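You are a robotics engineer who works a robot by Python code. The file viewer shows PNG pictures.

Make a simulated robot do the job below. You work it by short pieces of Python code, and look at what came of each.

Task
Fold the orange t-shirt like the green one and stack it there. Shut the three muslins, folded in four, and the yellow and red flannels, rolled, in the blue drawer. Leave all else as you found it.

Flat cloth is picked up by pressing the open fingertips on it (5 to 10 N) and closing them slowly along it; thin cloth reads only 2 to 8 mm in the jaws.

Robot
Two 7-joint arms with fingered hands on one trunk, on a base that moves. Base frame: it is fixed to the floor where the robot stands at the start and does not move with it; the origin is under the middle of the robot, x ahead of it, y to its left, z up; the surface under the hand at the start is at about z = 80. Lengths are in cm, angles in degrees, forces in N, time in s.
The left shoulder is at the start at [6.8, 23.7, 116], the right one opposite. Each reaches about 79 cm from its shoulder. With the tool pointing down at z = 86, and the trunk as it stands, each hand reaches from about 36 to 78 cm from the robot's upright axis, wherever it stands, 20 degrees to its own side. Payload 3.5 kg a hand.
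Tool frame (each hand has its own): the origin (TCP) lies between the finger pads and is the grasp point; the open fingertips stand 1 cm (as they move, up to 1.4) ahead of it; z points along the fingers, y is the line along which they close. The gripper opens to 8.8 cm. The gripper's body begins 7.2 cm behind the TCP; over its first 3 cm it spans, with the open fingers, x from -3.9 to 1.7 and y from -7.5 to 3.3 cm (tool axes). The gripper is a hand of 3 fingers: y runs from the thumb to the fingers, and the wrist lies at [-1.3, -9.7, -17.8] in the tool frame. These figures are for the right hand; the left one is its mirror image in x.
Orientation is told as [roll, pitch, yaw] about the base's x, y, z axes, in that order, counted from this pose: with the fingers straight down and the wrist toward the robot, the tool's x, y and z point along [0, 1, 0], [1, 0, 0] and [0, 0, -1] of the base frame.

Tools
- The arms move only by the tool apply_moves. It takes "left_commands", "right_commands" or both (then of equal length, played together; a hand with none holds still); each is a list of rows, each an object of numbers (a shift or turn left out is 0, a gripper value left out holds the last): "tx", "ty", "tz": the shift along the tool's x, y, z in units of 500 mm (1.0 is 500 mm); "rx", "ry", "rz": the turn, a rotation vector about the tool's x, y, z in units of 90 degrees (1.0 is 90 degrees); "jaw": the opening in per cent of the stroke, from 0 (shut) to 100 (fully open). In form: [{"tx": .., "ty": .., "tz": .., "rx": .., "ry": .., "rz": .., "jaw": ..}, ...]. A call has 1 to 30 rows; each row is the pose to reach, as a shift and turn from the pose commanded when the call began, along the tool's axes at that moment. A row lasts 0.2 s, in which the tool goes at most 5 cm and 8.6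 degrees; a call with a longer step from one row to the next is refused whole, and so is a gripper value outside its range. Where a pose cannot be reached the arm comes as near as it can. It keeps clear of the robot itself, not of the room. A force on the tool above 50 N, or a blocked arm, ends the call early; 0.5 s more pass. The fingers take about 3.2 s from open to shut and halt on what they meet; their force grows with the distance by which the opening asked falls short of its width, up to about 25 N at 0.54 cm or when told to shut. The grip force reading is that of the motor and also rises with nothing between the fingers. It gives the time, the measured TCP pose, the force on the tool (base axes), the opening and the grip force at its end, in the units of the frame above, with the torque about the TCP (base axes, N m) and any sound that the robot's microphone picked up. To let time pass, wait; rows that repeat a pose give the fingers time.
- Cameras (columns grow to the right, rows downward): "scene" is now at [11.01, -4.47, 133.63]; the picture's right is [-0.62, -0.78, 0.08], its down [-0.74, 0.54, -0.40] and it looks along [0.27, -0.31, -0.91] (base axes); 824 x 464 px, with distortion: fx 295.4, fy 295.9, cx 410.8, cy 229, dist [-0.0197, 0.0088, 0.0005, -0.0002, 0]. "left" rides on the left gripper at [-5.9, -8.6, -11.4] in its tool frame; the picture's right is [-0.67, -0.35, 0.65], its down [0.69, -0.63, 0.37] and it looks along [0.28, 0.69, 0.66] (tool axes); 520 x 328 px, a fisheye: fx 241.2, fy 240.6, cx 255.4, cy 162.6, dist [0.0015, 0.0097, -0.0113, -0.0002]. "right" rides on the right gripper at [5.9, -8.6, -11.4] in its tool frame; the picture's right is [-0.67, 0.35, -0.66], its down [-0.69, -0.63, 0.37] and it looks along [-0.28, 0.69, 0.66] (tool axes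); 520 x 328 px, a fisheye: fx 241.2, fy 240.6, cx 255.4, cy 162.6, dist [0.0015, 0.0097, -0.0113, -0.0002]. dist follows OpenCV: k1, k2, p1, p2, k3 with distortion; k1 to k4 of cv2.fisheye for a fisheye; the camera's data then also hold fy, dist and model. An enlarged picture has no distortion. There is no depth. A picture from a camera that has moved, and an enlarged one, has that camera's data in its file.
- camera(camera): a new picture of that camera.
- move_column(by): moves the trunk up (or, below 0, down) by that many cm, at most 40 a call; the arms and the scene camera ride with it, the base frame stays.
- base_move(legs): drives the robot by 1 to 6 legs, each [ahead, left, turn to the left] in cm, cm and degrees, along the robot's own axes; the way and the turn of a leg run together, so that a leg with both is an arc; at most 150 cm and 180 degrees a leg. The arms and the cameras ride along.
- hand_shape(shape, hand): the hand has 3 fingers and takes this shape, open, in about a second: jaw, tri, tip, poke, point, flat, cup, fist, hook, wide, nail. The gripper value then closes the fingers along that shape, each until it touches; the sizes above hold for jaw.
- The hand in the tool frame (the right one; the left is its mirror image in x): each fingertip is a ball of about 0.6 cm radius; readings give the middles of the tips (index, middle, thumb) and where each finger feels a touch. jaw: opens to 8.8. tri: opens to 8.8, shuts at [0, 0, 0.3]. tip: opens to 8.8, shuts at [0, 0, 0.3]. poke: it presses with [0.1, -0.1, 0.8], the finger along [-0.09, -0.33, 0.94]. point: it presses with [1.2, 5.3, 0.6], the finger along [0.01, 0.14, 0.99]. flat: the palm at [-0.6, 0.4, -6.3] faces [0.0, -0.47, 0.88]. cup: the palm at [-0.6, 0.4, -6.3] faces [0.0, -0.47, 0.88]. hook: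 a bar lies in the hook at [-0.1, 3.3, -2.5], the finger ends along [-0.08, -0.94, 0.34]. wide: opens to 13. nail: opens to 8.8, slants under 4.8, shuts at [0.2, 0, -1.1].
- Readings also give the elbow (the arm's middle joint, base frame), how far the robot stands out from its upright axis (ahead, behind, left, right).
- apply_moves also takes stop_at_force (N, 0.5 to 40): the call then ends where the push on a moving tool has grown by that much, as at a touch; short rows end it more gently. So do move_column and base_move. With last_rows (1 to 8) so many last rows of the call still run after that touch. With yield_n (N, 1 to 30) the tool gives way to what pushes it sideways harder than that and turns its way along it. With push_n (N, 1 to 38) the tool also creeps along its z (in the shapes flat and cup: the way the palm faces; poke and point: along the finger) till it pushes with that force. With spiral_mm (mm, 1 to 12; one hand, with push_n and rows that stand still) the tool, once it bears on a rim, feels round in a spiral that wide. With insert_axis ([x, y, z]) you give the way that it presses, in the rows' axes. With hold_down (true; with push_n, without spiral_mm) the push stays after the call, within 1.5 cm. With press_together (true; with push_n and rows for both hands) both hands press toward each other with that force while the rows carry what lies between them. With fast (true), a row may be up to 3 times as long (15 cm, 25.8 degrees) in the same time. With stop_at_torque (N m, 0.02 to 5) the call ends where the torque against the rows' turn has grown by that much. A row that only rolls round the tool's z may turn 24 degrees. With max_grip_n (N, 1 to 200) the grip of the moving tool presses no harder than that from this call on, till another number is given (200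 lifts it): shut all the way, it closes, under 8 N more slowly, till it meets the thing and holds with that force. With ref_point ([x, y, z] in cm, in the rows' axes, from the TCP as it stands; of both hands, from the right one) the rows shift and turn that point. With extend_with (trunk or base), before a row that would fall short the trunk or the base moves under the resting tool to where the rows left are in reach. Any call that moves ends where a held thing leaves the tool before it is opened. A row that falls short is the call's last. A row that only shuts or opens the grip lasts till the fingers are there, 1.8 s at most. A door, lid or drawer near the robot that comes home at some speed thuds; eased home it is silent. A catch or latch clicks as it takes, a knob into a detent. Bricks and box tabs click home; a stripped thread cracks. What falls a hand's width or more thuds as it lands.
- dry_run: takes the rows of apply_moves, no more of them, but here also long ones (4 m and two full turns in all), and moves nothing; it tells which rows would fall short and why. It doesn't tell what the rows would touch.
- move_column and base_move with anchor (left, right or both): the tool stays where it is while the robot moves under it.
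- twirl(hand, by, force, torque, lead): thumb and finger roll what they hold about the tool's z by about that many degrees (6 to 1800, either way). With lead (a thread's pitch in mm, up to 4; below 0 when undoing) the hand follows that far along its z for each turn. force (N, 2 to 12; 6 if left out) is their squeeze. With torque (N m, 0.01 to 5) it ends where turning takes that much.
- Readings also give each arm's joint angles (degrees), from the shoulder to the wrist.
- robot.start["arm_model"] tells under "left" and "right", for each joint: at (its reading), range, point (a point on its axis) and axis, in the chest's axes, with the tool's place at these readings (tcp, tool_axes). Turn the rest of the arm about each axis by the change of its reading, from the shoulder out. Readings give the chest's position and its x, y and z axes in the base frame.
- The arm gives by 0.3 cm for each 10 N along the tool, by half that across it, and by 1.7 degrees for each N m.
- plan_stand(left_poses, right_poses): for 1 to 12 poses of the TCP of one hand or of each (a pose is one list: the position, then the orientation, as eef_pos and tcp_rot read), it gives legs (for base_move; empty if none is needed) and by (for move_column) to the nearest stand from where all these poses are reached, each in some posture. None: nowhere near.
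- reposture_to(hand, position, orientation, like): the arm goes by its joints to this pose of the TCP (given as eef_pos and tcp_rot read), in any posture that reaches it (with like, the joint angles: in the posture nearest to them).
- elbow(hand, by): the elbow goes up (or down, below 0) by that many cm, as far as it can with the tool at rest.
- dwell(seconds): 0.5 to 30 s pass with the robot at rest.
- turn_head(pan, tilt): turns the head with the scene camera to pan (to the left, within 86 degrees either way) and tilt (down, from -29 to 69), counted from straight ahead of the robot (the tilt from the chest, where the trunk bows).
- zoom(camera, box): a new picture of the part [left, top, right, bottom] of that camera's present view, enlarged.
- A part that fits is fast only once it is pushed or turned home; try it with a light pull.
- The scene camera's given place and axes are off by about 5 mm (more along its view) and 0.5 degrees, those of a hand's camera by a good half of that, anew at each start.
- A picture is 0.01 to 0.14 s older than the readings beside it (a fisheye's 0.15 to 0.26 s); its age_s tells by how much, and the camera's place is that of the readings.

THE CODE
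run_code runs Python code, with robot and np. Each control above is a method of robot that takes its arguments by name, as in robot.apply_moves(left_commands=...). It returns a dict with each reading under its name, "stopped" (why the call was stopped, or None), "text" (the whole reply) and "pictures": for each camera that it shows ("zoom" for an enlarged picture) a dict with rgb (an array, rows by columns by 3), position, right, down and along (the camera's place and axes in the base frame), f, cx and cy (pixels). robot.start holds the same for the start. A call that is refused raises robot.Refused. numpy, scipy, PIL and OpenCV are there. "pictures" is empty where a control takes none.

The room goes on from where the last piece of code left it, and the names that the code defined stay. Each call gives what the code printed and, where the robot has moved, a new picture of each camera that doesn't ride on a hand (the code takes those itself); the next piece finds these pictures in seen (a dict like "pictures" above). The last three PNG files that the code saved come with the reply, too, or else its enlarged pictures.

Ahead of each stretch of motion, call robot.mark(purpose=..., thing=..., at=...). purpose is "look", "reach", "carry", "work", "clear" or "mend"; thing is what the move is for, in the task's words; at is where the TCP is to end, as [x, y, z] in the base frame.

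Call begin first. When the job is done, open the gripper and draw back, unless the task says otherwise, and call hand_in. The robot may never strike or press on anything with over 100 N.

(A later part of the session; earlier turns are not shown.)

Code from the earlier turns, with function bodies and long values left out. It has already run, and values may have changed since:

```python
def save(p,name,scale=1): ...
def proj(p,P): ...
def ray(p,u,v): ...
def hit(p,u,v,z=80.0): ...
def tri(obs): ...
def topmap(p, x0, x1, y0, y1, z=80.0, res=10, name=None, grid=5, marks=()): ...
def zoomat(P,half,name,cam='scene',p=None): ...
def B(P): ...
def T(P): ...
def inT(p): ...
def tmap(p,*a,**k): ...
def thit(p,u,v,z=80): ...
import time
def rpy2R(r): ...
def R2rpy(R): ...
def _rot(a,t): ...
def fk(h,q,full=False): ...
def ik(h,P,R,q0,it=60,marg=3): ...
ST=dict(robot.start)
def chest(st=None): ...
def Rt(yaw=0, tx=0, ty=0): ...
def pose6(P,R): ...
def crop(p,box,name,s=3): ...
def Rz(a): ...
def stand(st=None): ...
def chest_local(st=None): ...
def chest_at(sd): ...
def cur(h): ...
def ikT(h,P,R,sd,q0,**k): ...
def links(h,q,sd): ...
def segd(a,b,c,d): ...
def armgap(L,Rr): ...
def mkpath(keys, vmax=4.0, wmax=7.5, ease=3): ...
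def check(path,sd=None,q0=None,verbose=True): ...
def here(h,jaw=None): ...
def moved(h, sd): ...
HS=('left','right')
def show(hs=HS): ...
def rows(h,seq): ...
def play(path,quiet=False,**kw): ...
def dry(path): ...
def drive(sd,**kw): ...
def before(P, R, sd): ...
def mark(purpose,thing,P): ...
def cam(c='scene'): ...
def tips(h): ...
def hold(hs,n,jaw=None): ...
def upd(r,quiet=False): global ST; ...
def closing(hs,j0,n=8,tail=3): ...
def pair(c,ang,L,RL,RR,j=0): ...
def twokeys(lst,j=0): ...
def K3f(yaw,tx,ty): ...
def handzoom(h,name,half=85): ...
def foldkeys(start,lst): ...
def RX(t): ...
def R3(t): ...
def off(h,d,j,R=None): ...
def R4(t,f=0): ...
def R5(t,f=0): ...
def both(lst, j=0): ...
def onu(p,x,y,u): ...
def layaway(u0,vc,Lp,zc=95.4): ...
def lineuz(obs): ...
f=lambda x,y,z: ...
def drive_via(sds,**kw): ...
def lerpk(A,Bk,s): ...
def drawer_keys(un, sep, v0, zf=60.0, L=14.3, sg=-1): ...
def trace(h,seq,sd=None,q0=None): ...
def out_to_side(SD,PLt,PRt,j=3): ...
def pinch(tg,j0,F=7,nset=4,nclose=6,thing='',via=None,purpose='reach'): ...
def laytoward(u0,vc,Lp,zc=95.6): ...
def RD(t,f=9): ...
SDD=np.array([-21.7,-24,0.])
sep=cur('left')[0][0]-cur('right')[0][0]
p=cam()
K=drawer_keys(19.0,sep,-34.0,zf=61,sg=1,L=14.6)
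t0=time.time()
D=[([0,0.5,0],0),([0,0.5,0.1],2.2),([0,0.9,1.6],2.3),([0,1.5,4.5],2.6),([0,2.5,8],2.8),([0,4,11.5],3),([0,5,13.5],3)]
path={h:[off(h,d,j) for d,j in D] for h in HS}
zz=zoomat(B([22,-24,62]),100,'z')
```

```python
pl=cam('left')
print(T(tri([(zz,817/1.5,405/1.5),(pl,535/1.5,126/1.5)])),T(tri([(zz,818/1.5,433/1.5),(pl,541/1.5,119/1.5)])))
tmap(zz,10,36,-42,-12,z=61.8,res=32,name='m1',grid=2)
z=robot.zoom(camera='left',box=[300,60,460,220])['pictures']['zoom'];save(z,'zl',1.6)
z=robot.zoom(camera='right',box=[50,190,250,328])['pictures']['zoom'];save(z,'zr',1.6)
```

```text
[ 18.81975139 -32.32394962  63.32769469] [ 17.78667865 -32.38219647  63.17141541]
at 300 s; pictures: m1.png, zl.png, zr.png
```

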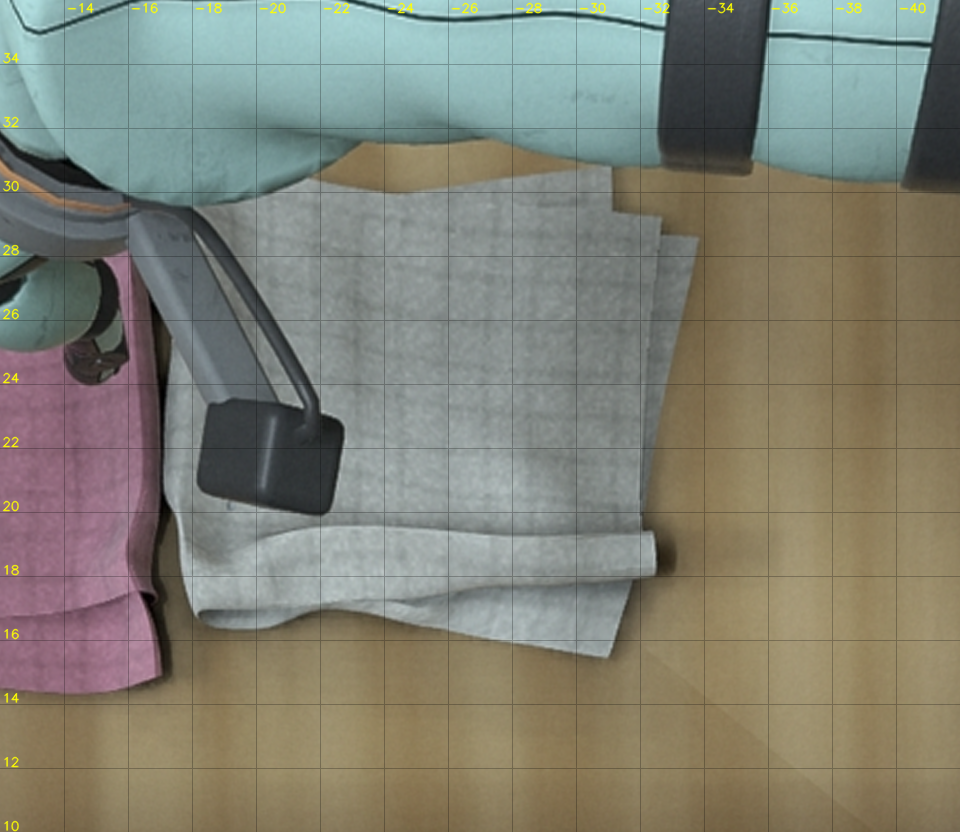

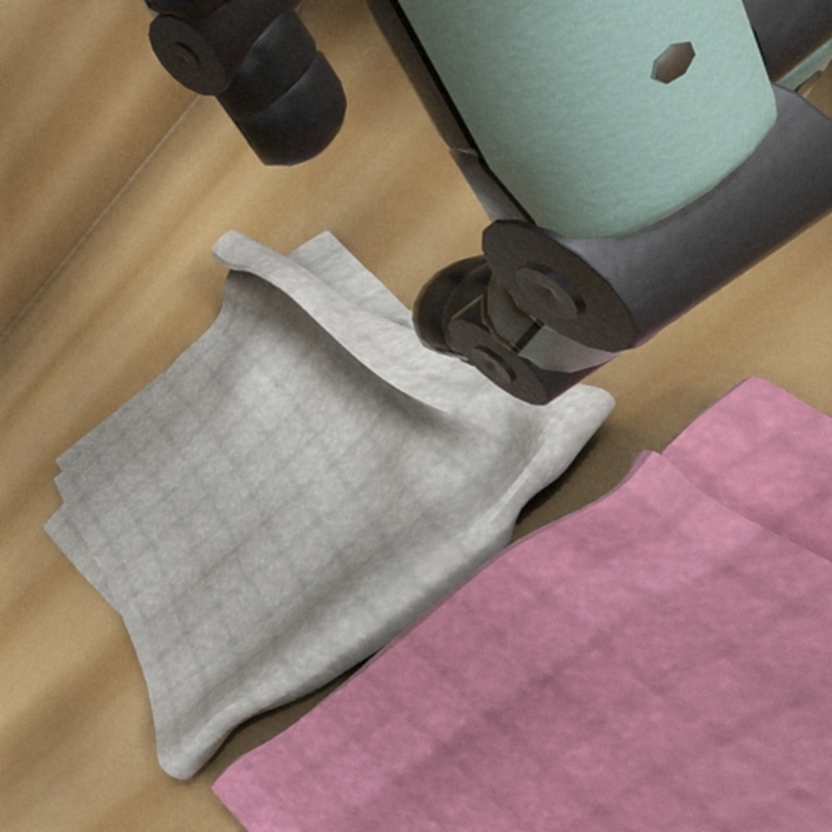

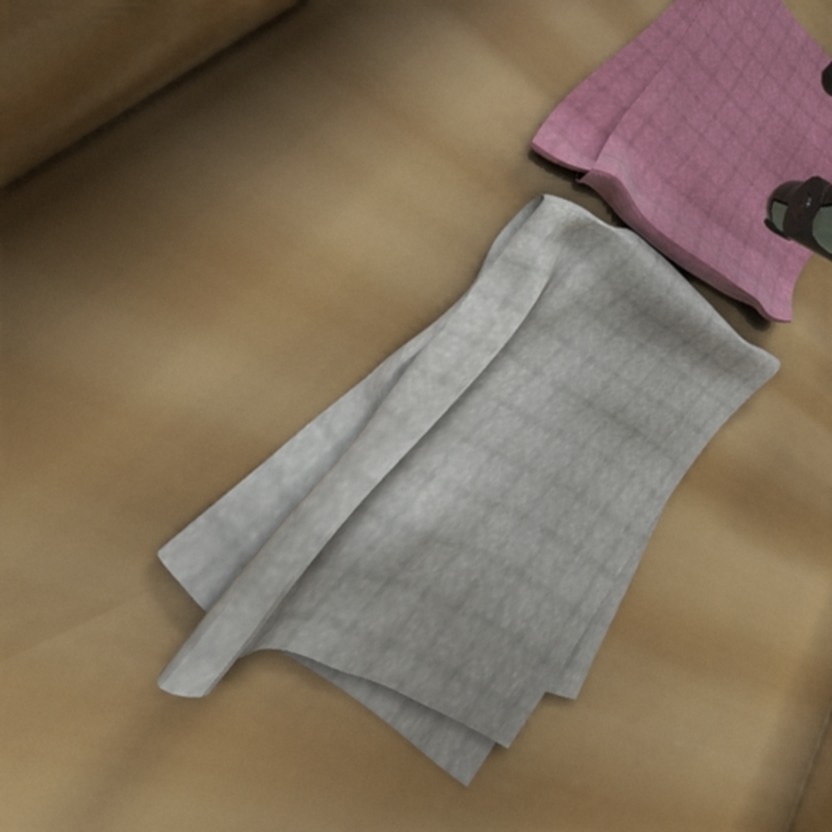

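```python
t0=time.time()
SDP=np.array([7,90,0.])
PL,RL=before([55,103.4,86.5],Rt(0),SDP);PR,RR=before([55,76.6,86.5],Rt(0),SDP)
RS=Rt(88,0,6);L0=here('left',3)
keys={'left':[L0,([29,-12,83],Rt(-60,0,6),3),([27.5,-10.5,86],Rt(-20,0,2),3),(PL,RL,3)],
      'right':[here('right',3),([21,-23,73],Rt(89,4,-1),3.4),([22.8,-28.8,66.5],RS,3.5),([22.3,-29,63.1],RS,3.5)]}
path=mkpath(keys,vmax=2.6,ease=2)
path['right']+=[(np.array(a),RS,3.5) for a in ([21,-29,63],[19.5,-29,63],[18,-29,63],[16.6,-29,62.9],[15.5,-29,63.1],[15.4,-29,65],[16.5,-29,68.5])]
path['left']+=[path['left'][-1]]*7
q,e,g=check(path)
d=robot.dry_run(**{h+'_commands':rows(h,path[h]) for h in HS})['text'];print(d.splitlines()[0])
if 'every row' in d and e<.5:
    mark('mend','white muslin',[15.5,-29,63]);play(path)
    zz=zoomat(B([22,-24,62]),100,'z');save(cam('right'),'r',1.5)
print(time.time()-t0)
```

```text
N 20 err {'left': (np.float64(0.02), 2), 'right': (np.float64(0.01), 3)} gap 3.0 0 low 72.6 jump 25 {'left': [75.0, 56.0, -82.0, 119.0, 62.0, -87.0, 117.0], 'right': [46.0, 38.0, -70.0, 89.0, 96.0, -51.0, -29.0]}
every row is in reach
t304.6 l P[ 26.45 -10.03  86.5 ] rpy[ 0. -0. -0.] F[ 1.9  1.7 -0.6] open 2.95 grip 0.1 q[75, 56, -82, 120, 62, -87, 117]
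t304.6 r P[ 16.49 -29.    68.41] rpy[ 6. -0. 88.] F[-0.4 -0.3 -1.2] open 3.23 grip 0.1 q[46, 38, -69, 89, 95, -51, -28]
11.759959697723389
at 305 s; pictures: scene, z.png, r.png
```

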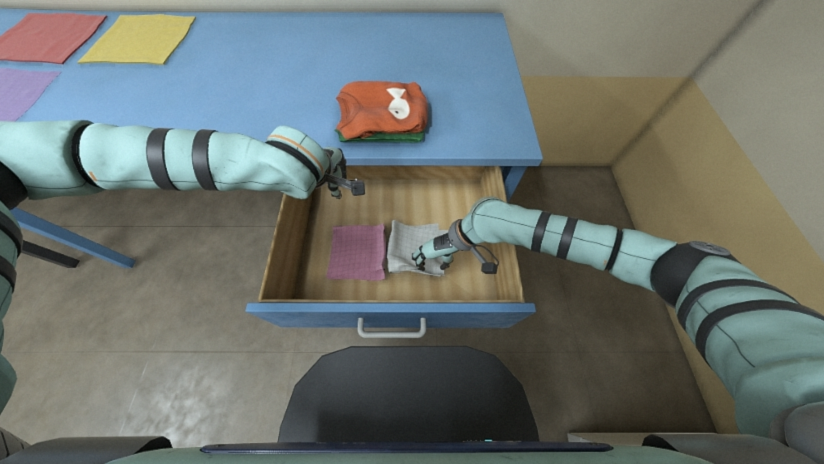

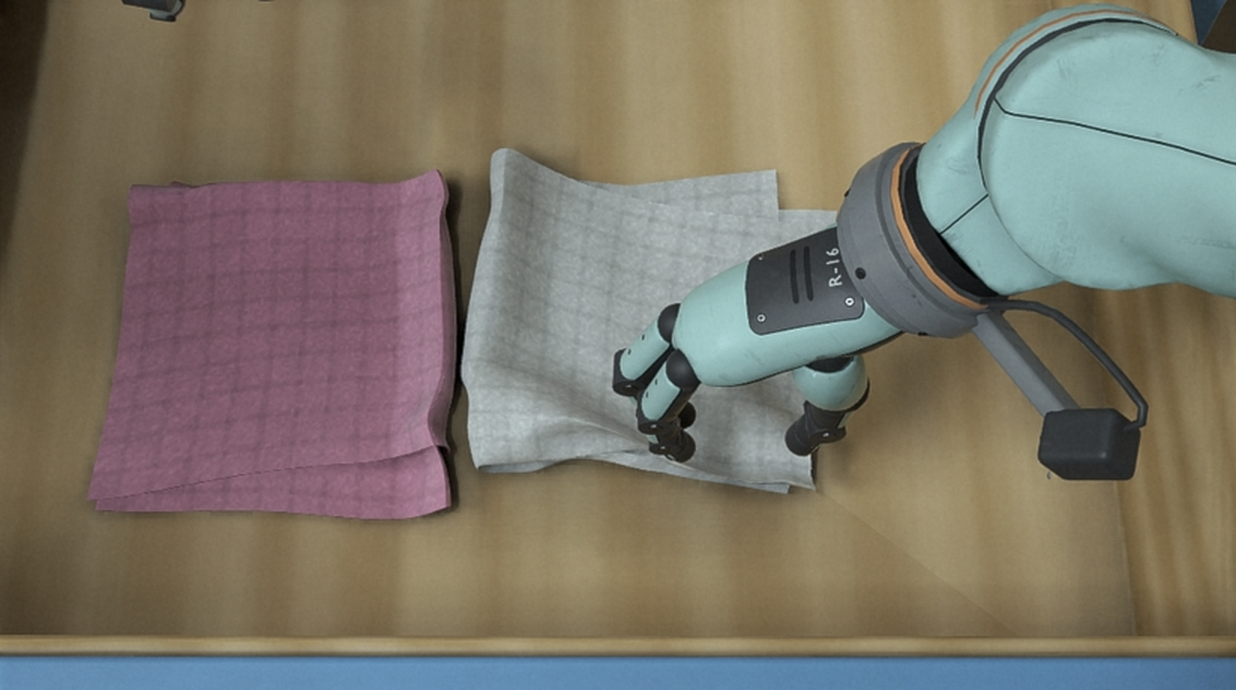

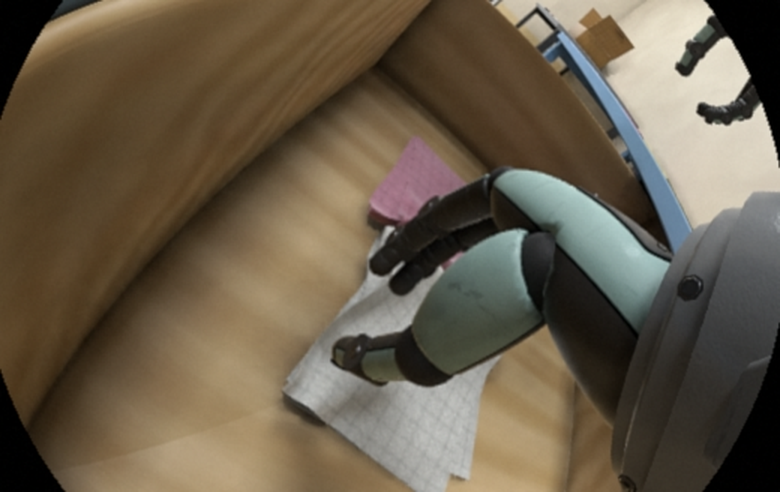

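```python
t0=time.time()
keys={'right':[here('right',3.2),([19.5,-30,79],Rt(78,0,0),3),([24,-34,85.5],Rt(38),3),(PR,RR,3)]}
path=mkpath(keys,vmax=4,ease=2);q,e,g=check(path)
d=robot.dry_run(right_commands=rows('right',path['right']))['text'];print(d.splitlines()[0])
if 'every row' in d and e<.5:
    mark('reach','purple muslin',[55,76.6,86.5])
    play(path)
    zz=zoomat(B([22,-18,62]),100,'z')
    drive_via([(-21.8,10,0),(-16,36,0),SDP]);show()
    pl,pr=cam('left'),cam('right')
    tmap(pl,36,76,70,110,z=80.1,res=22,name='m1',grid=2)
    z=zoomat(B([54,90,80]),140,None);tmap(z,36,76,70,110,z=80.1,res=22,name='m3',grid=2)
print(time.time()-t0)
```

```text
N 15 err {'right': (np.float64(0.01), 4)} gap 10.6 14 low 79.8 jump 11 {'right': [53.0, 49.0, -56.0, 119.0, 61.0, -102.0, 105.0]}
every row is in reach
t308.1 r P[ 26.55 -36.73  86.54] rpy[0. 0. 0.] F[ 0.2 -0.8 -0.1] open 3.0 grip 0.1 q[54, 49, -56, 119, 61, -103, 105]
stand [ 7.35 90.76 -0.3 ] [53.0, 24.0, 48.0, 48.0]
t314.9 l P[ 55.51 103.44  86.61] rpy[ 0. -0. -1.] F[ 2.3  1.7 -0.9] open 2.95 grip 0.1 q[75, 57, -82, 120, 62, -87, 117]
t314.9 r P[55.43 76.69 86.51] rpy[ 0.  0. -0.] F[ 1.1 -0.8 -1.7] open 3.0 grip 0.0 q[53, 49, -56, 119, 61, -102, 105]
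14.789283990859985
at 315 s; pictures: scene, z.png, m1.png, m3.png
```

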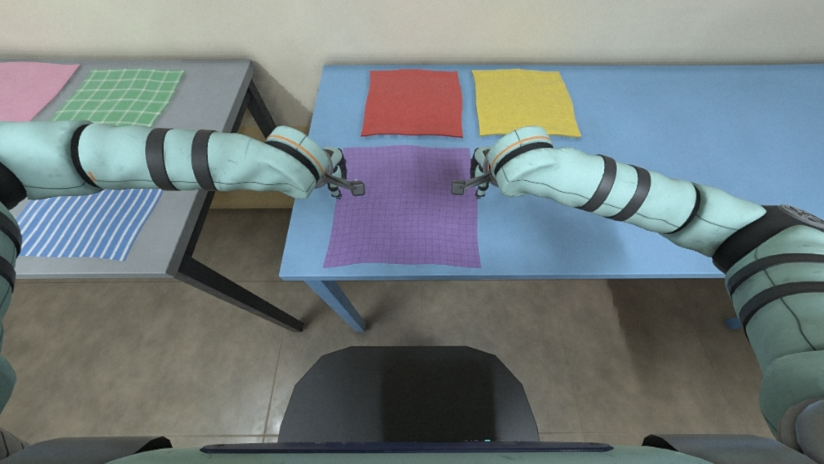

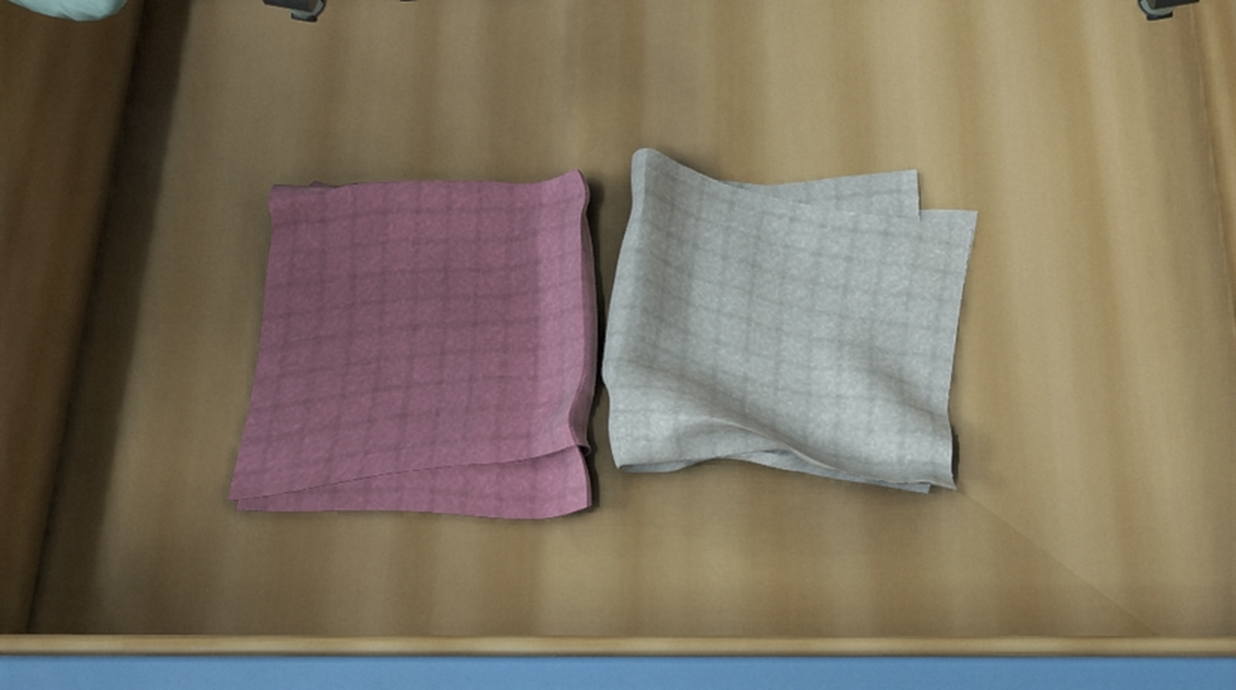

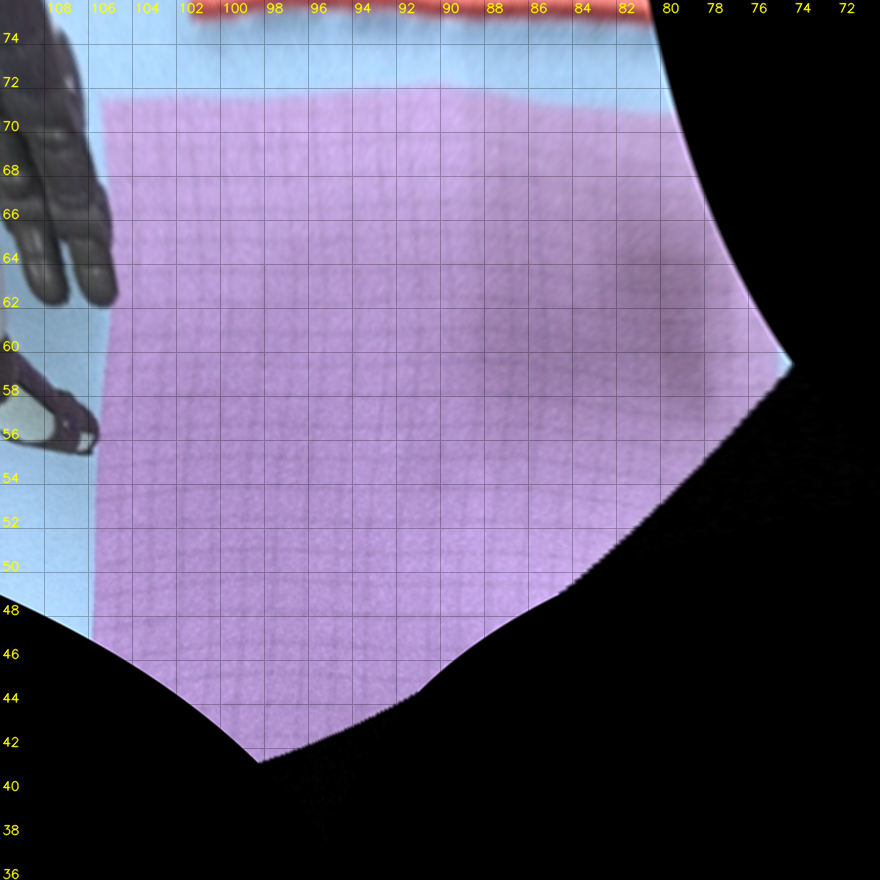

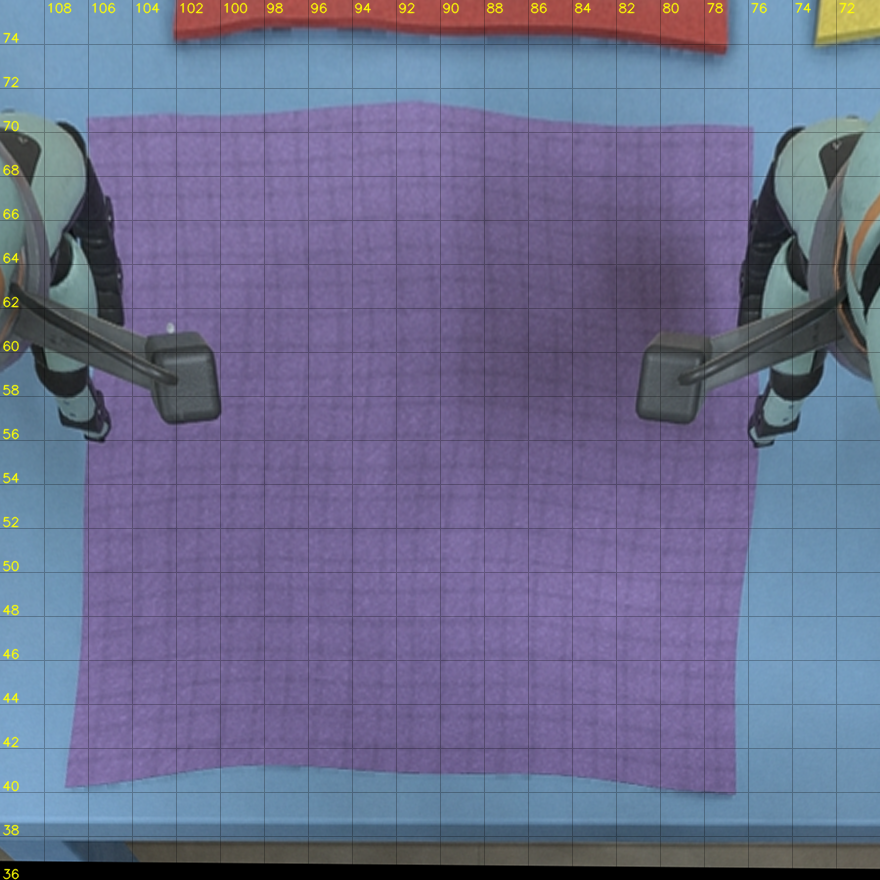

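```python
t0=time.time()
ok=pinch({'left':([56.4,103.7,81.0],Rt(0,-.7)),'right':([56.2,77.1,81.0],Rt(0,-.7))},3.0,nset=5,thing='purple muslin');print(ok)
z=zoomat(B([54,90,80]),140,None);tmap(z,36,76,70,110,z=80.1,res=20,name='m3',grid=2)
if ok:
    Lp=np.linalg.norm(cur('left')[0]-cur('right')[0]);c=(cur('left')[0]+cur('right')[0])/2
    K=[pair([c[0],c[1],88],-90,Lp+.2,Rt(0,-1),Rt(0,-1)),pair([55.5,c[1]-1,99],-90,Lp+.4,Rt(0,-3),Rt(0,-3))]
    path=mkpath(twokeys(K),vmax=2.6,ease=3);check(path)
    mark('work','purple muslin',K[-1][1][0]);play(path)
    zoomat(B([55,90,91]),160,'z');save(cam('right'),'r',1.5)
print(time.time()-t0)
```

```text
STOPPED: stopped in row 12 (left hand): the held thing left the tool; the commanded pose is now the measured one
  > stopped in row 12 (left hand): the held thing left the tool; the commanded pose is now the measured one
t321.5 l P[ 56.47 103.79  81.  ] rpy[-0. -1.  0.] F[1.1 0.6 6.9] open 0.0 grip 0.1 q[68, 52, -84, 113, 51, -82, 116]
t321.5 r P[56.2  77.3  80.93] rpy[ 0. -1. -0.] F[-0.3 -0.7  1.5] open 0.2 grip 24.8 q[49, 45, -59, 112, 50, -93, 101]
t322.5 l P[ 56.51 103.81  80.98] rpy[-0. -1.  0.] F[3.2 0.8 6. ] open 0.0 grip 24.9 q[68, 52, -84, 113, 51, -82, 116]
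t322.5 r P[56.24 77.27 80.93] rpy[ 0. -1. -0.] F[-0.7 -1.4  6.8] open 0.17 grip 25.0 q[49, 45, -59, 112, 49, -93, 101]
left [[56.5, 103.17, 80.7], [56.25, 104.65, 80.7], [57.27, 103.85, 80.99]]
right [[56.51, 77.86, 80.74], [56.77, 76.42, 80.75], [56.08, 77.18, 80.93]]
False
50.45356774330139
at 323 s; pictures: scene, m3.png
```

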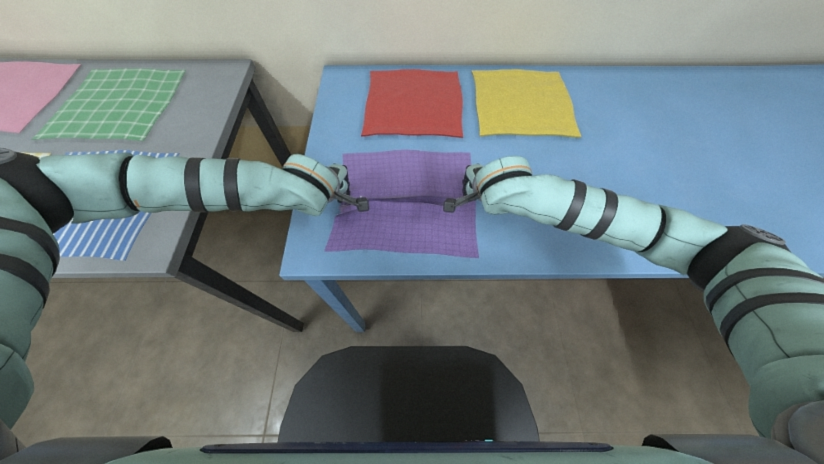

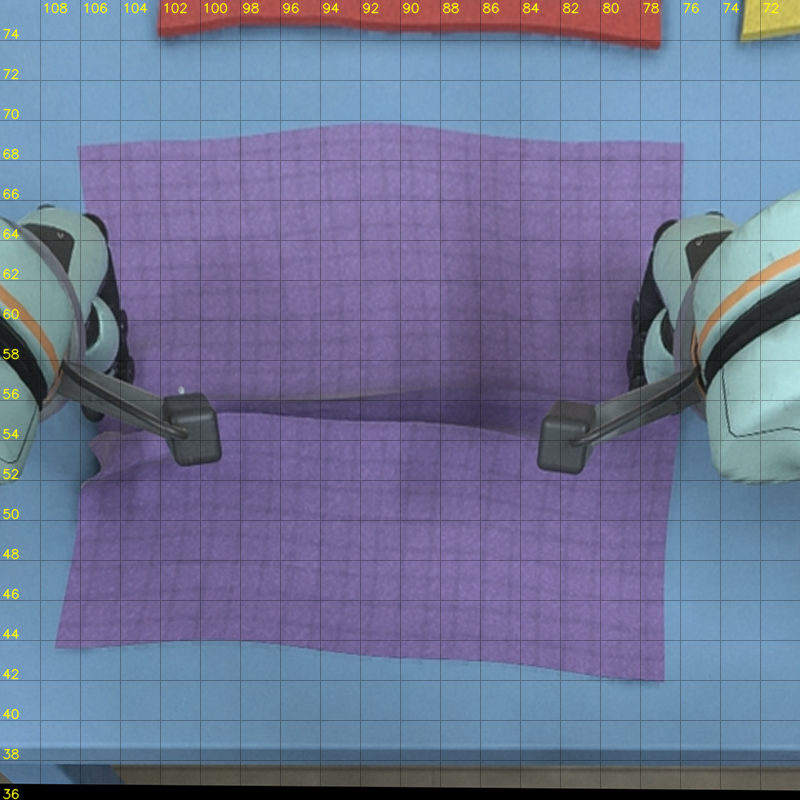

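```python
handzoom('left','l',70);handzoom('right','r',70);print(ST['left_fingertips'])
```

```text
[[-0.64, -0.02, 0.28], [0.84, -0.27, 0.28], [0.04, 0.76, 0.0]]
at 326 s; pictures: l.png, r.png
```

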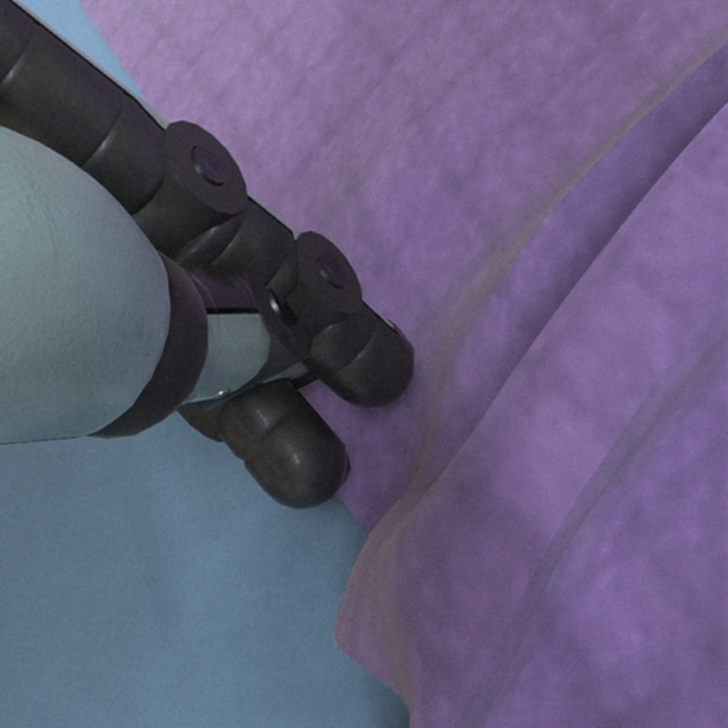

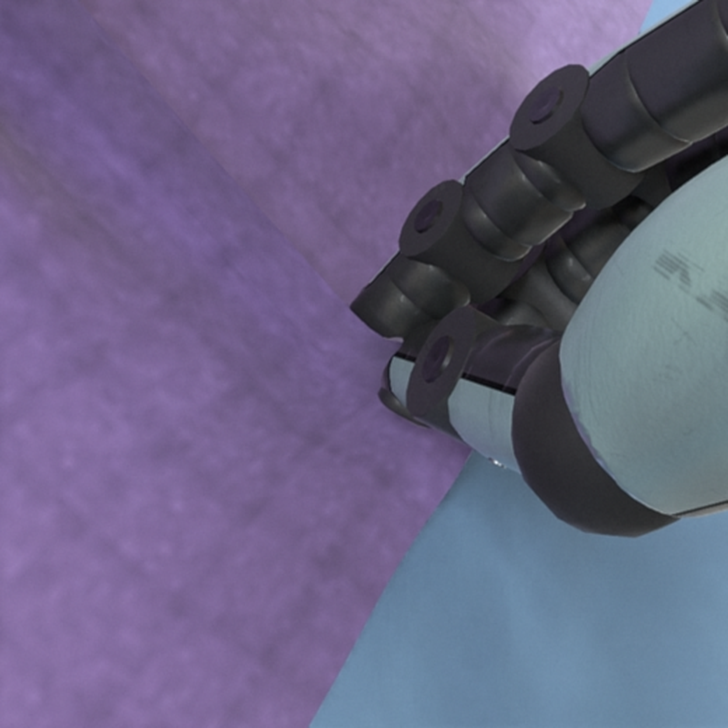

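```python
t0=time.time()
P,R=cur('left')
mark('mend','purple muslin',P+[0,0,3])
play({'left':[(P+[0,0,1.2],R,0),(P+[0,-.2,2.8],R,0.5),(P+[0,-.3,3.2],R,3.4)]})
pl=cam('left')
z=robot.zoom(camera='left',box=[220,130,400,310])['pictures']['zoom'];save(z,'zl',1.6)
tmap(z,46,66,94,110,z=80.4,res=44,name='m1',grid=1,marks=tips('left'))
z=zoomat(B([54,100,80]),80,None);tmap(z,40,72,86,110,z=80.3,res=28,name='m3',grid=2)
print(time.time()-t0)
```

```text
t328.0 l P[ 56.46 103.52  83.82] rpy[-0. -1.  0.] F[2.5 2.4 0. ] open 3.48 grip 0.0 q[71, 54, -82, 116, 56, -85, 116]
17.95654034614563
at 328 s; pictures: scene, zl.png, m1.png, m3.png
```

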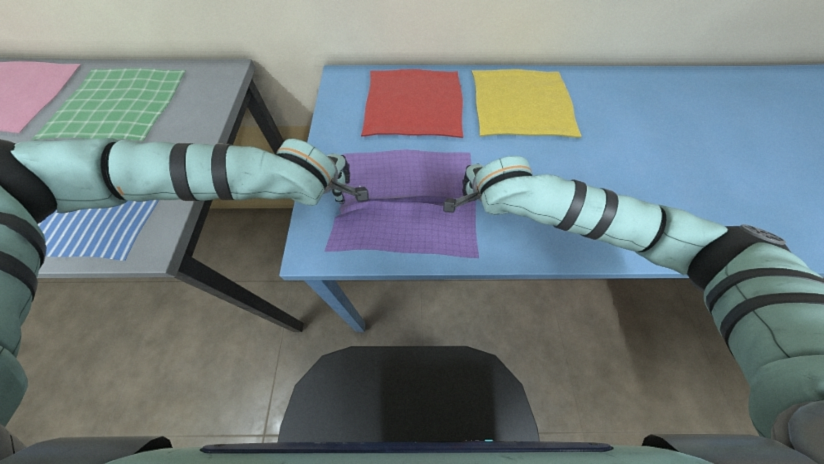

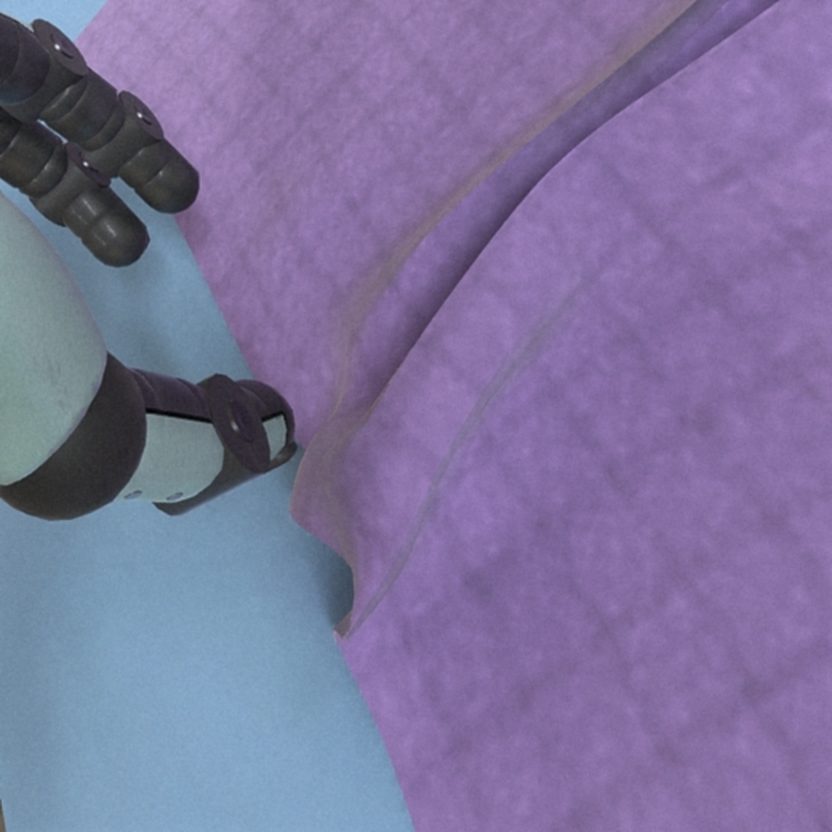

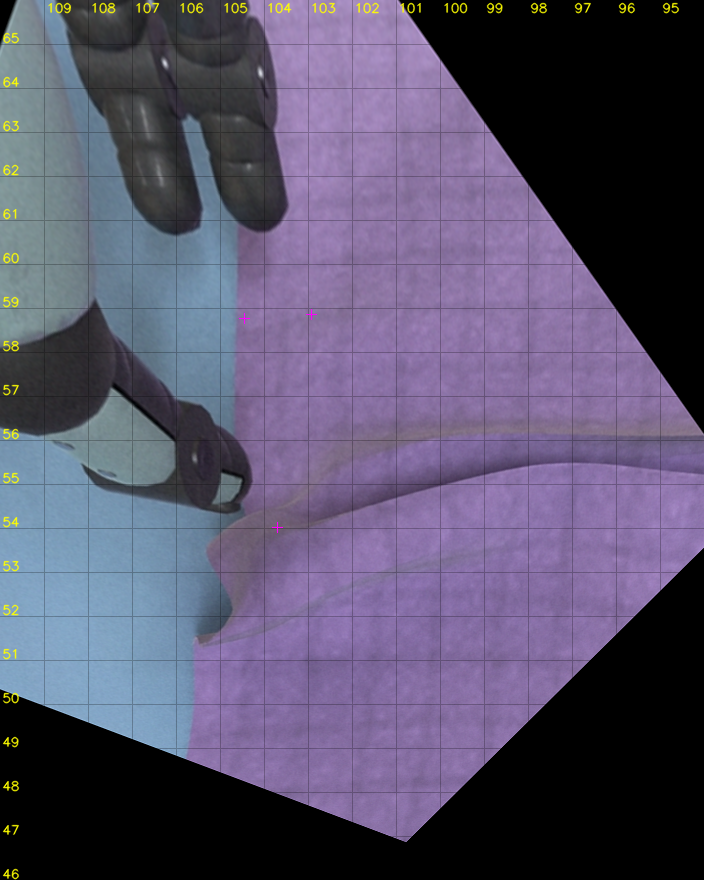

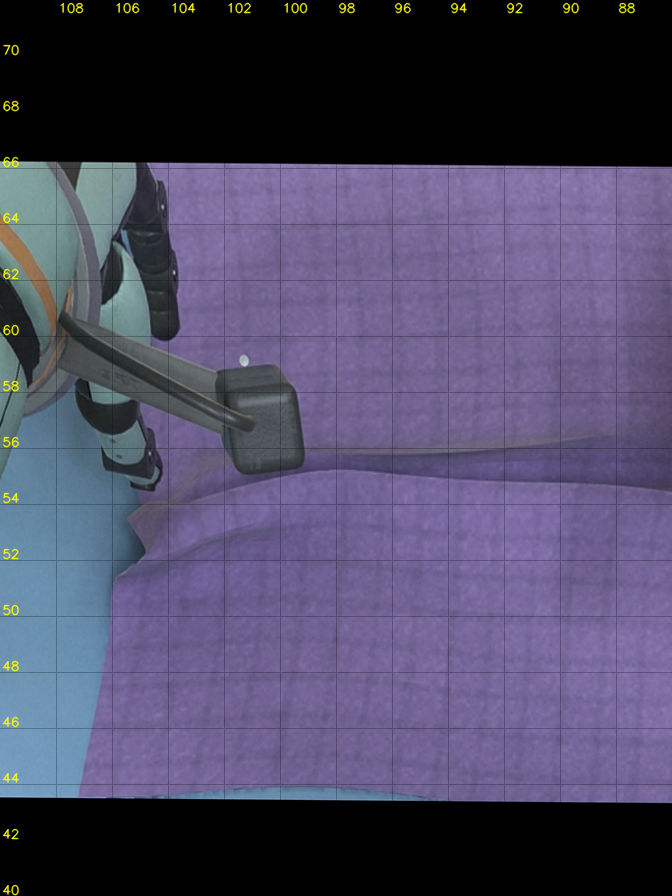

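```python
t0=time.time()
mark('mend','purple muslin',[44,103.6,81])
R=Rt(0,-.7)
path=mkpath({'left':[here('left',3.2),([51,103.6,83.8],R,2.2),([48.7,103.6,82.3],R,1.8),([48.6,103.6,80.95],R,1.8)]},vmax=2,ease=1);check(path)
play(path,quiet=True)
P,R=cur('left')
play({'left':[(P+[-d,0,0],R,1.8) for d in (0,0,0,.5,1.3,2.2,3.1,3.9,4.4)]},push_n=4)
P,R=cur('left')
play(mkpath({'left':[here('left',1.8),(P+[.3,0,1.6],R,2),([51,103.6,83.8],R,3),([55.5,103.4,83.3],R,3.2)]},vmax=2.5,ease=1))
z=zoomat(B([54,90,80]),140,None);tmap(z,36,76,70,110,z=80.1,res=22,name='m3',grid=2)
tmap(cam('left'),46,72,90,110,z=80.3,res=34,name='m1',grid=2,marks=tips('left'))
print(time.time()-t0)
```

```text
N 5 err {'left': (np.float64(0.0), 2)} gap 10.1 0 low 89.9 jump 4 {'left': [64.0, 54.0, -86.0, 127.0, 50.0, -96.0, 129.0]}
t331.8 l P[ 44.29 103.57  81.07] rpy[-0. -1.  0.] F[4.7 1.5 3.7] open 1.8 grip 0.0 q[60, 54, -87, 135, 49, -105, 136]
t333.3 l P[ 55.46 103.36  83.1 ] rpy[ 0. -1. -0.] F[ 0.2  0.7 -1.4] open 3.2 grip 0.0 q[68, 53, -81, 117, 55, -87, 116]
27.186729192733765
at 333 s; pictures: scene, m3.png, m1.png
```

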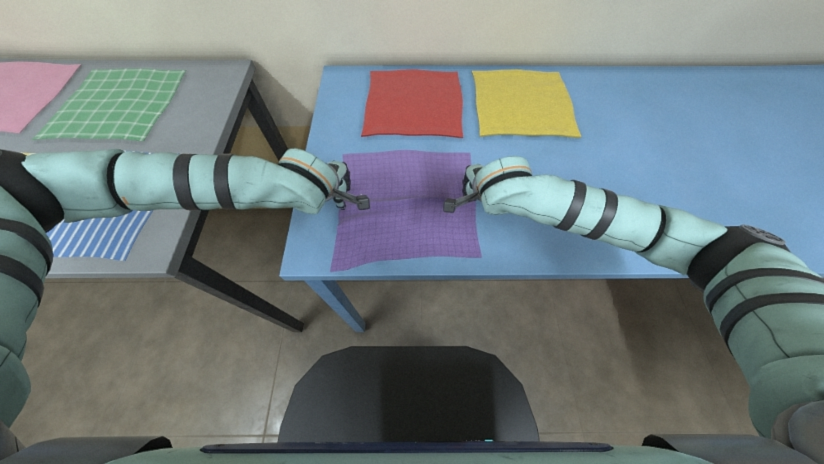

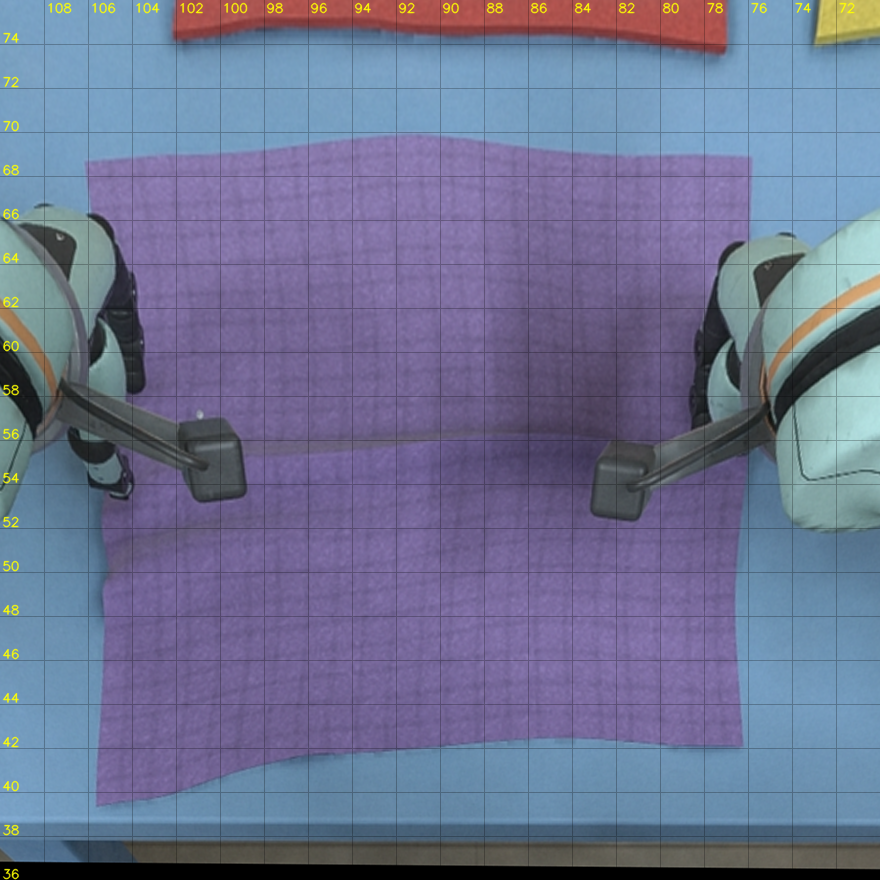

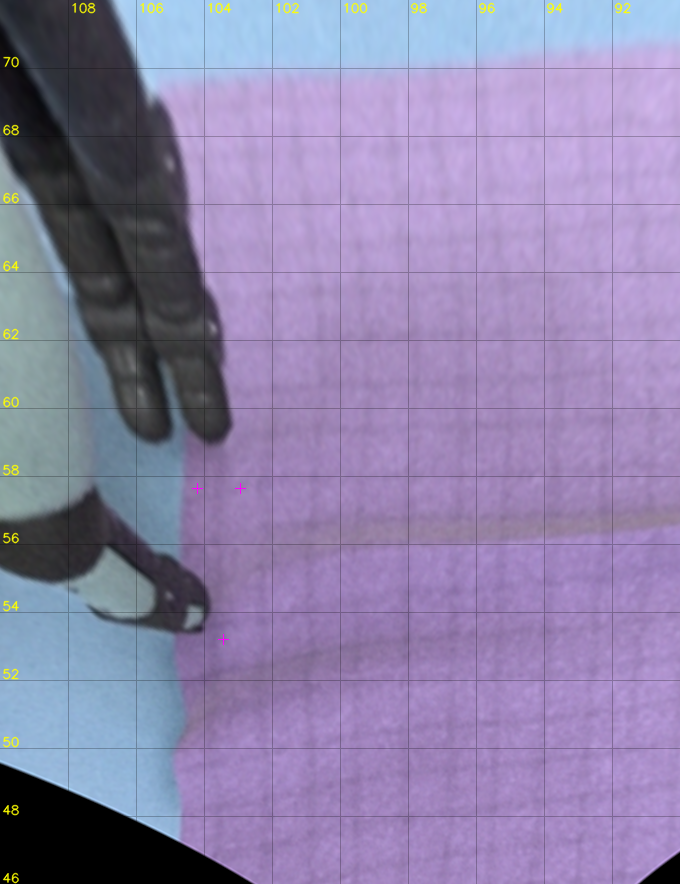

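```python
t0=time.time()
def pinch(tg,j0,F=7,nset=4,nclose=6,thing='',via=None,purpose='reach',grip=13):
    J=j0 if isinstance(j0,dict) else {h:j0 for h in tg}
    h0=list(tg)[0];mark(purpose,thing,tg[h0][0])
    keys={h:[here(h,J[h])]+(via[h] if via else [])+[(np.array(tg[h][0])+[0,0,1.6],tg[h][1],J[h]),(tg[h][0],tg[h][1],J[h])] for h in tg}
    path=mkpath(keys,vmax=2.4,ease=2)
    play(path,quiet=True)
    mark('work',thing,tg[h0][0])
    js={h:[J[h]]*nset+list(np.linspace(J[h],0,nclose+1)[1:])+[0] for h in tg}
    r=play({h:[(*cur(h),j) for j in js[h]] for h in tg},push_n=F,max_grip_n=grip)
    if r.get('stopped') and 'left the tool' in r['stopped'] and max(ST[h+'_opening'] for h in tg)>.9:
        r=play({h:[(*cur(h),j) for j in (0,0,0)] for h in tg},push_n=F)
    for h in tg: print(h,ST[h+'_fingertips'])
    return all(ST[h+'_opening']>0.12 and ST[h+'_grip_force']>min(grip,25)*.7 for h in tg) and not r.get('stopped')
ok=pinch({'left':([54.7,102.8,81.0],Rt(0,-.7))},3.4,nset=4,thing='purple muslin',purpose='mend');print(ok)
handzoom('left','l',70)
z=zoomat(B([54,90,80]),140,None);tmap(z,36,76,70,110,z=80.1,res=20,name='m3',grid=2)
print(time.time()-t0)
```

```text
t338.4 l P[ 54.64 102.81  80.92] rpy[-0. -1. -0.] F[-0.8 -0.5  6.1] open 0.88 grip 13.1 q[66, 51, -82, 116, 51, -87, 118]
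left [[-0.41, 0.84, 0.21], [1.07, 0.94, 0.27], [0.0, -0.4, 0.04]]
True
23.216505765914917
at 338 s; pictures: scene, l.png, m3.png
```

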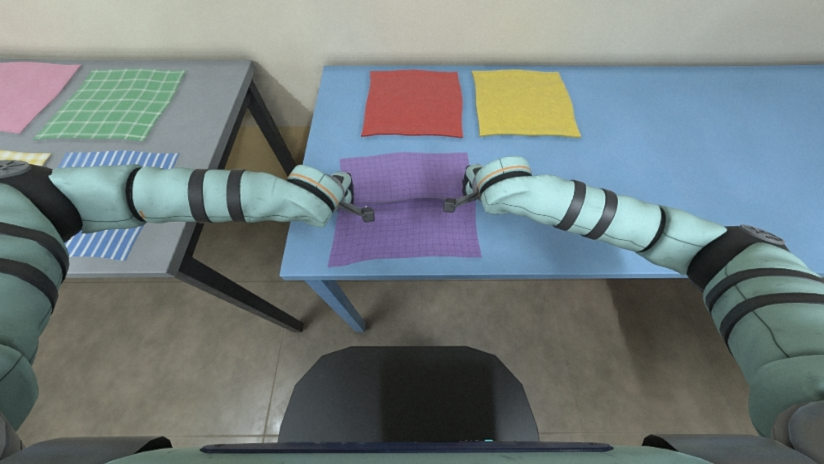

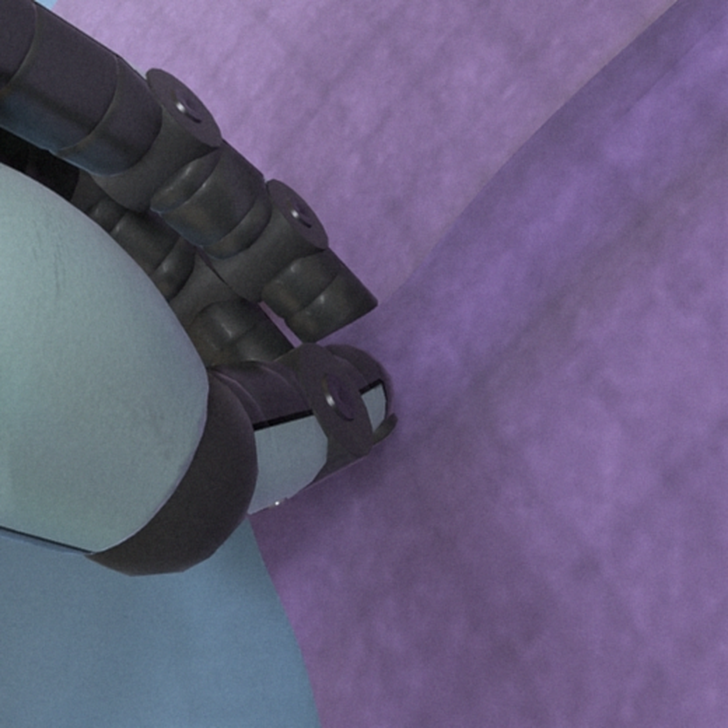

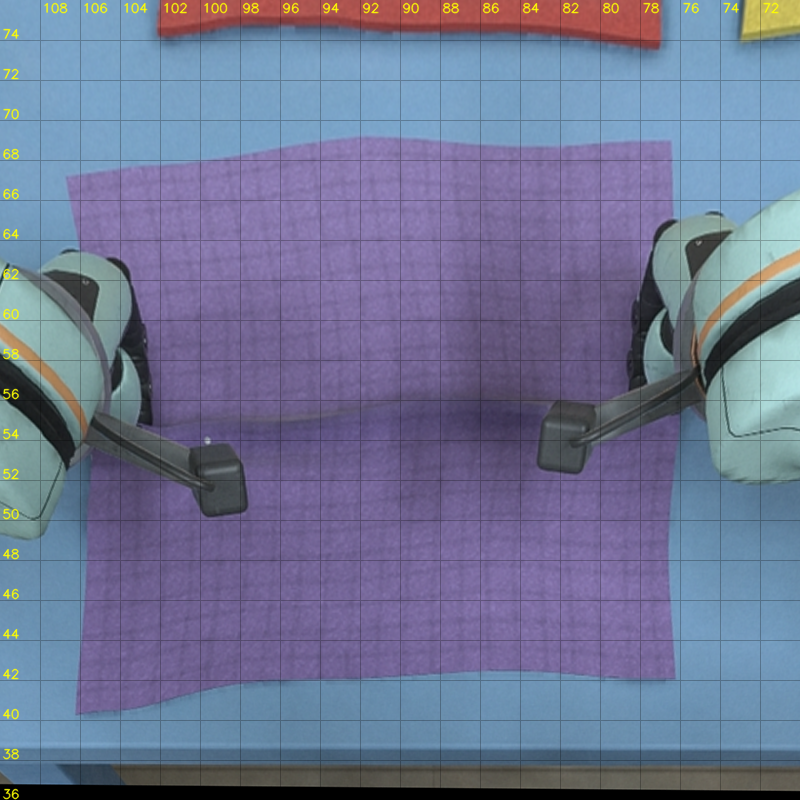

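```python
t0=time.time()
Lp=np.linalg.norm(cur('left')[0]-cur('right')[0]);c=(cur('left')[0]+cur('right')[0])/2;print(Lp)
K=[pair([c[0],c[1],88],-88,Lp+.4,Rt(0,-1),Rt(0,-1)),pair([52,c[1]-1,98.3],-90,Lp+.8,Rt(0,-3),Rt(0,-3))]
path=mkpath(twokeys(K),vmax=2.6,ease=3);check(path)
mark('work','purple muslin',K[-1][1][0]);play(path)
zoomat(B([52,90,91]),170,'z');save(cam('right'),'r',1.5)
print(time.time()-t0)
```

```text
25.58044174755393
N 10 err {'left': (np.float64(0.01), 0), 'right': (np.float64(0.01), 0)} gap 9.3 0 low 90.6 jump 5 {'left': [86.0, 61.0, -73.0, 133.0, 83.0, -105.0, 127.0], 'right': [63.0, 57.0, -48.0, 133.0, 84.0, -119.0, 118.0]}
t341.0 l P[ 52.06 102.26  98.01] rpy[ 0. -3.  0.] F[ 2.4 -1.3 -1.4] open 0.75 grip 13.2 q[86, 61, -74, 134, 83, -105, 128]
t341.0 r P[52.08 75.85 97.95] rpy[-0. -3. -0.] F[ 0.3  0.4 -2.3] open 0.15 grip 25.1 q[63, 56, -48, 134, 85, -120, 119]
16.910296201705933
at 342 s; pictures: scene, z.png, r.png
```

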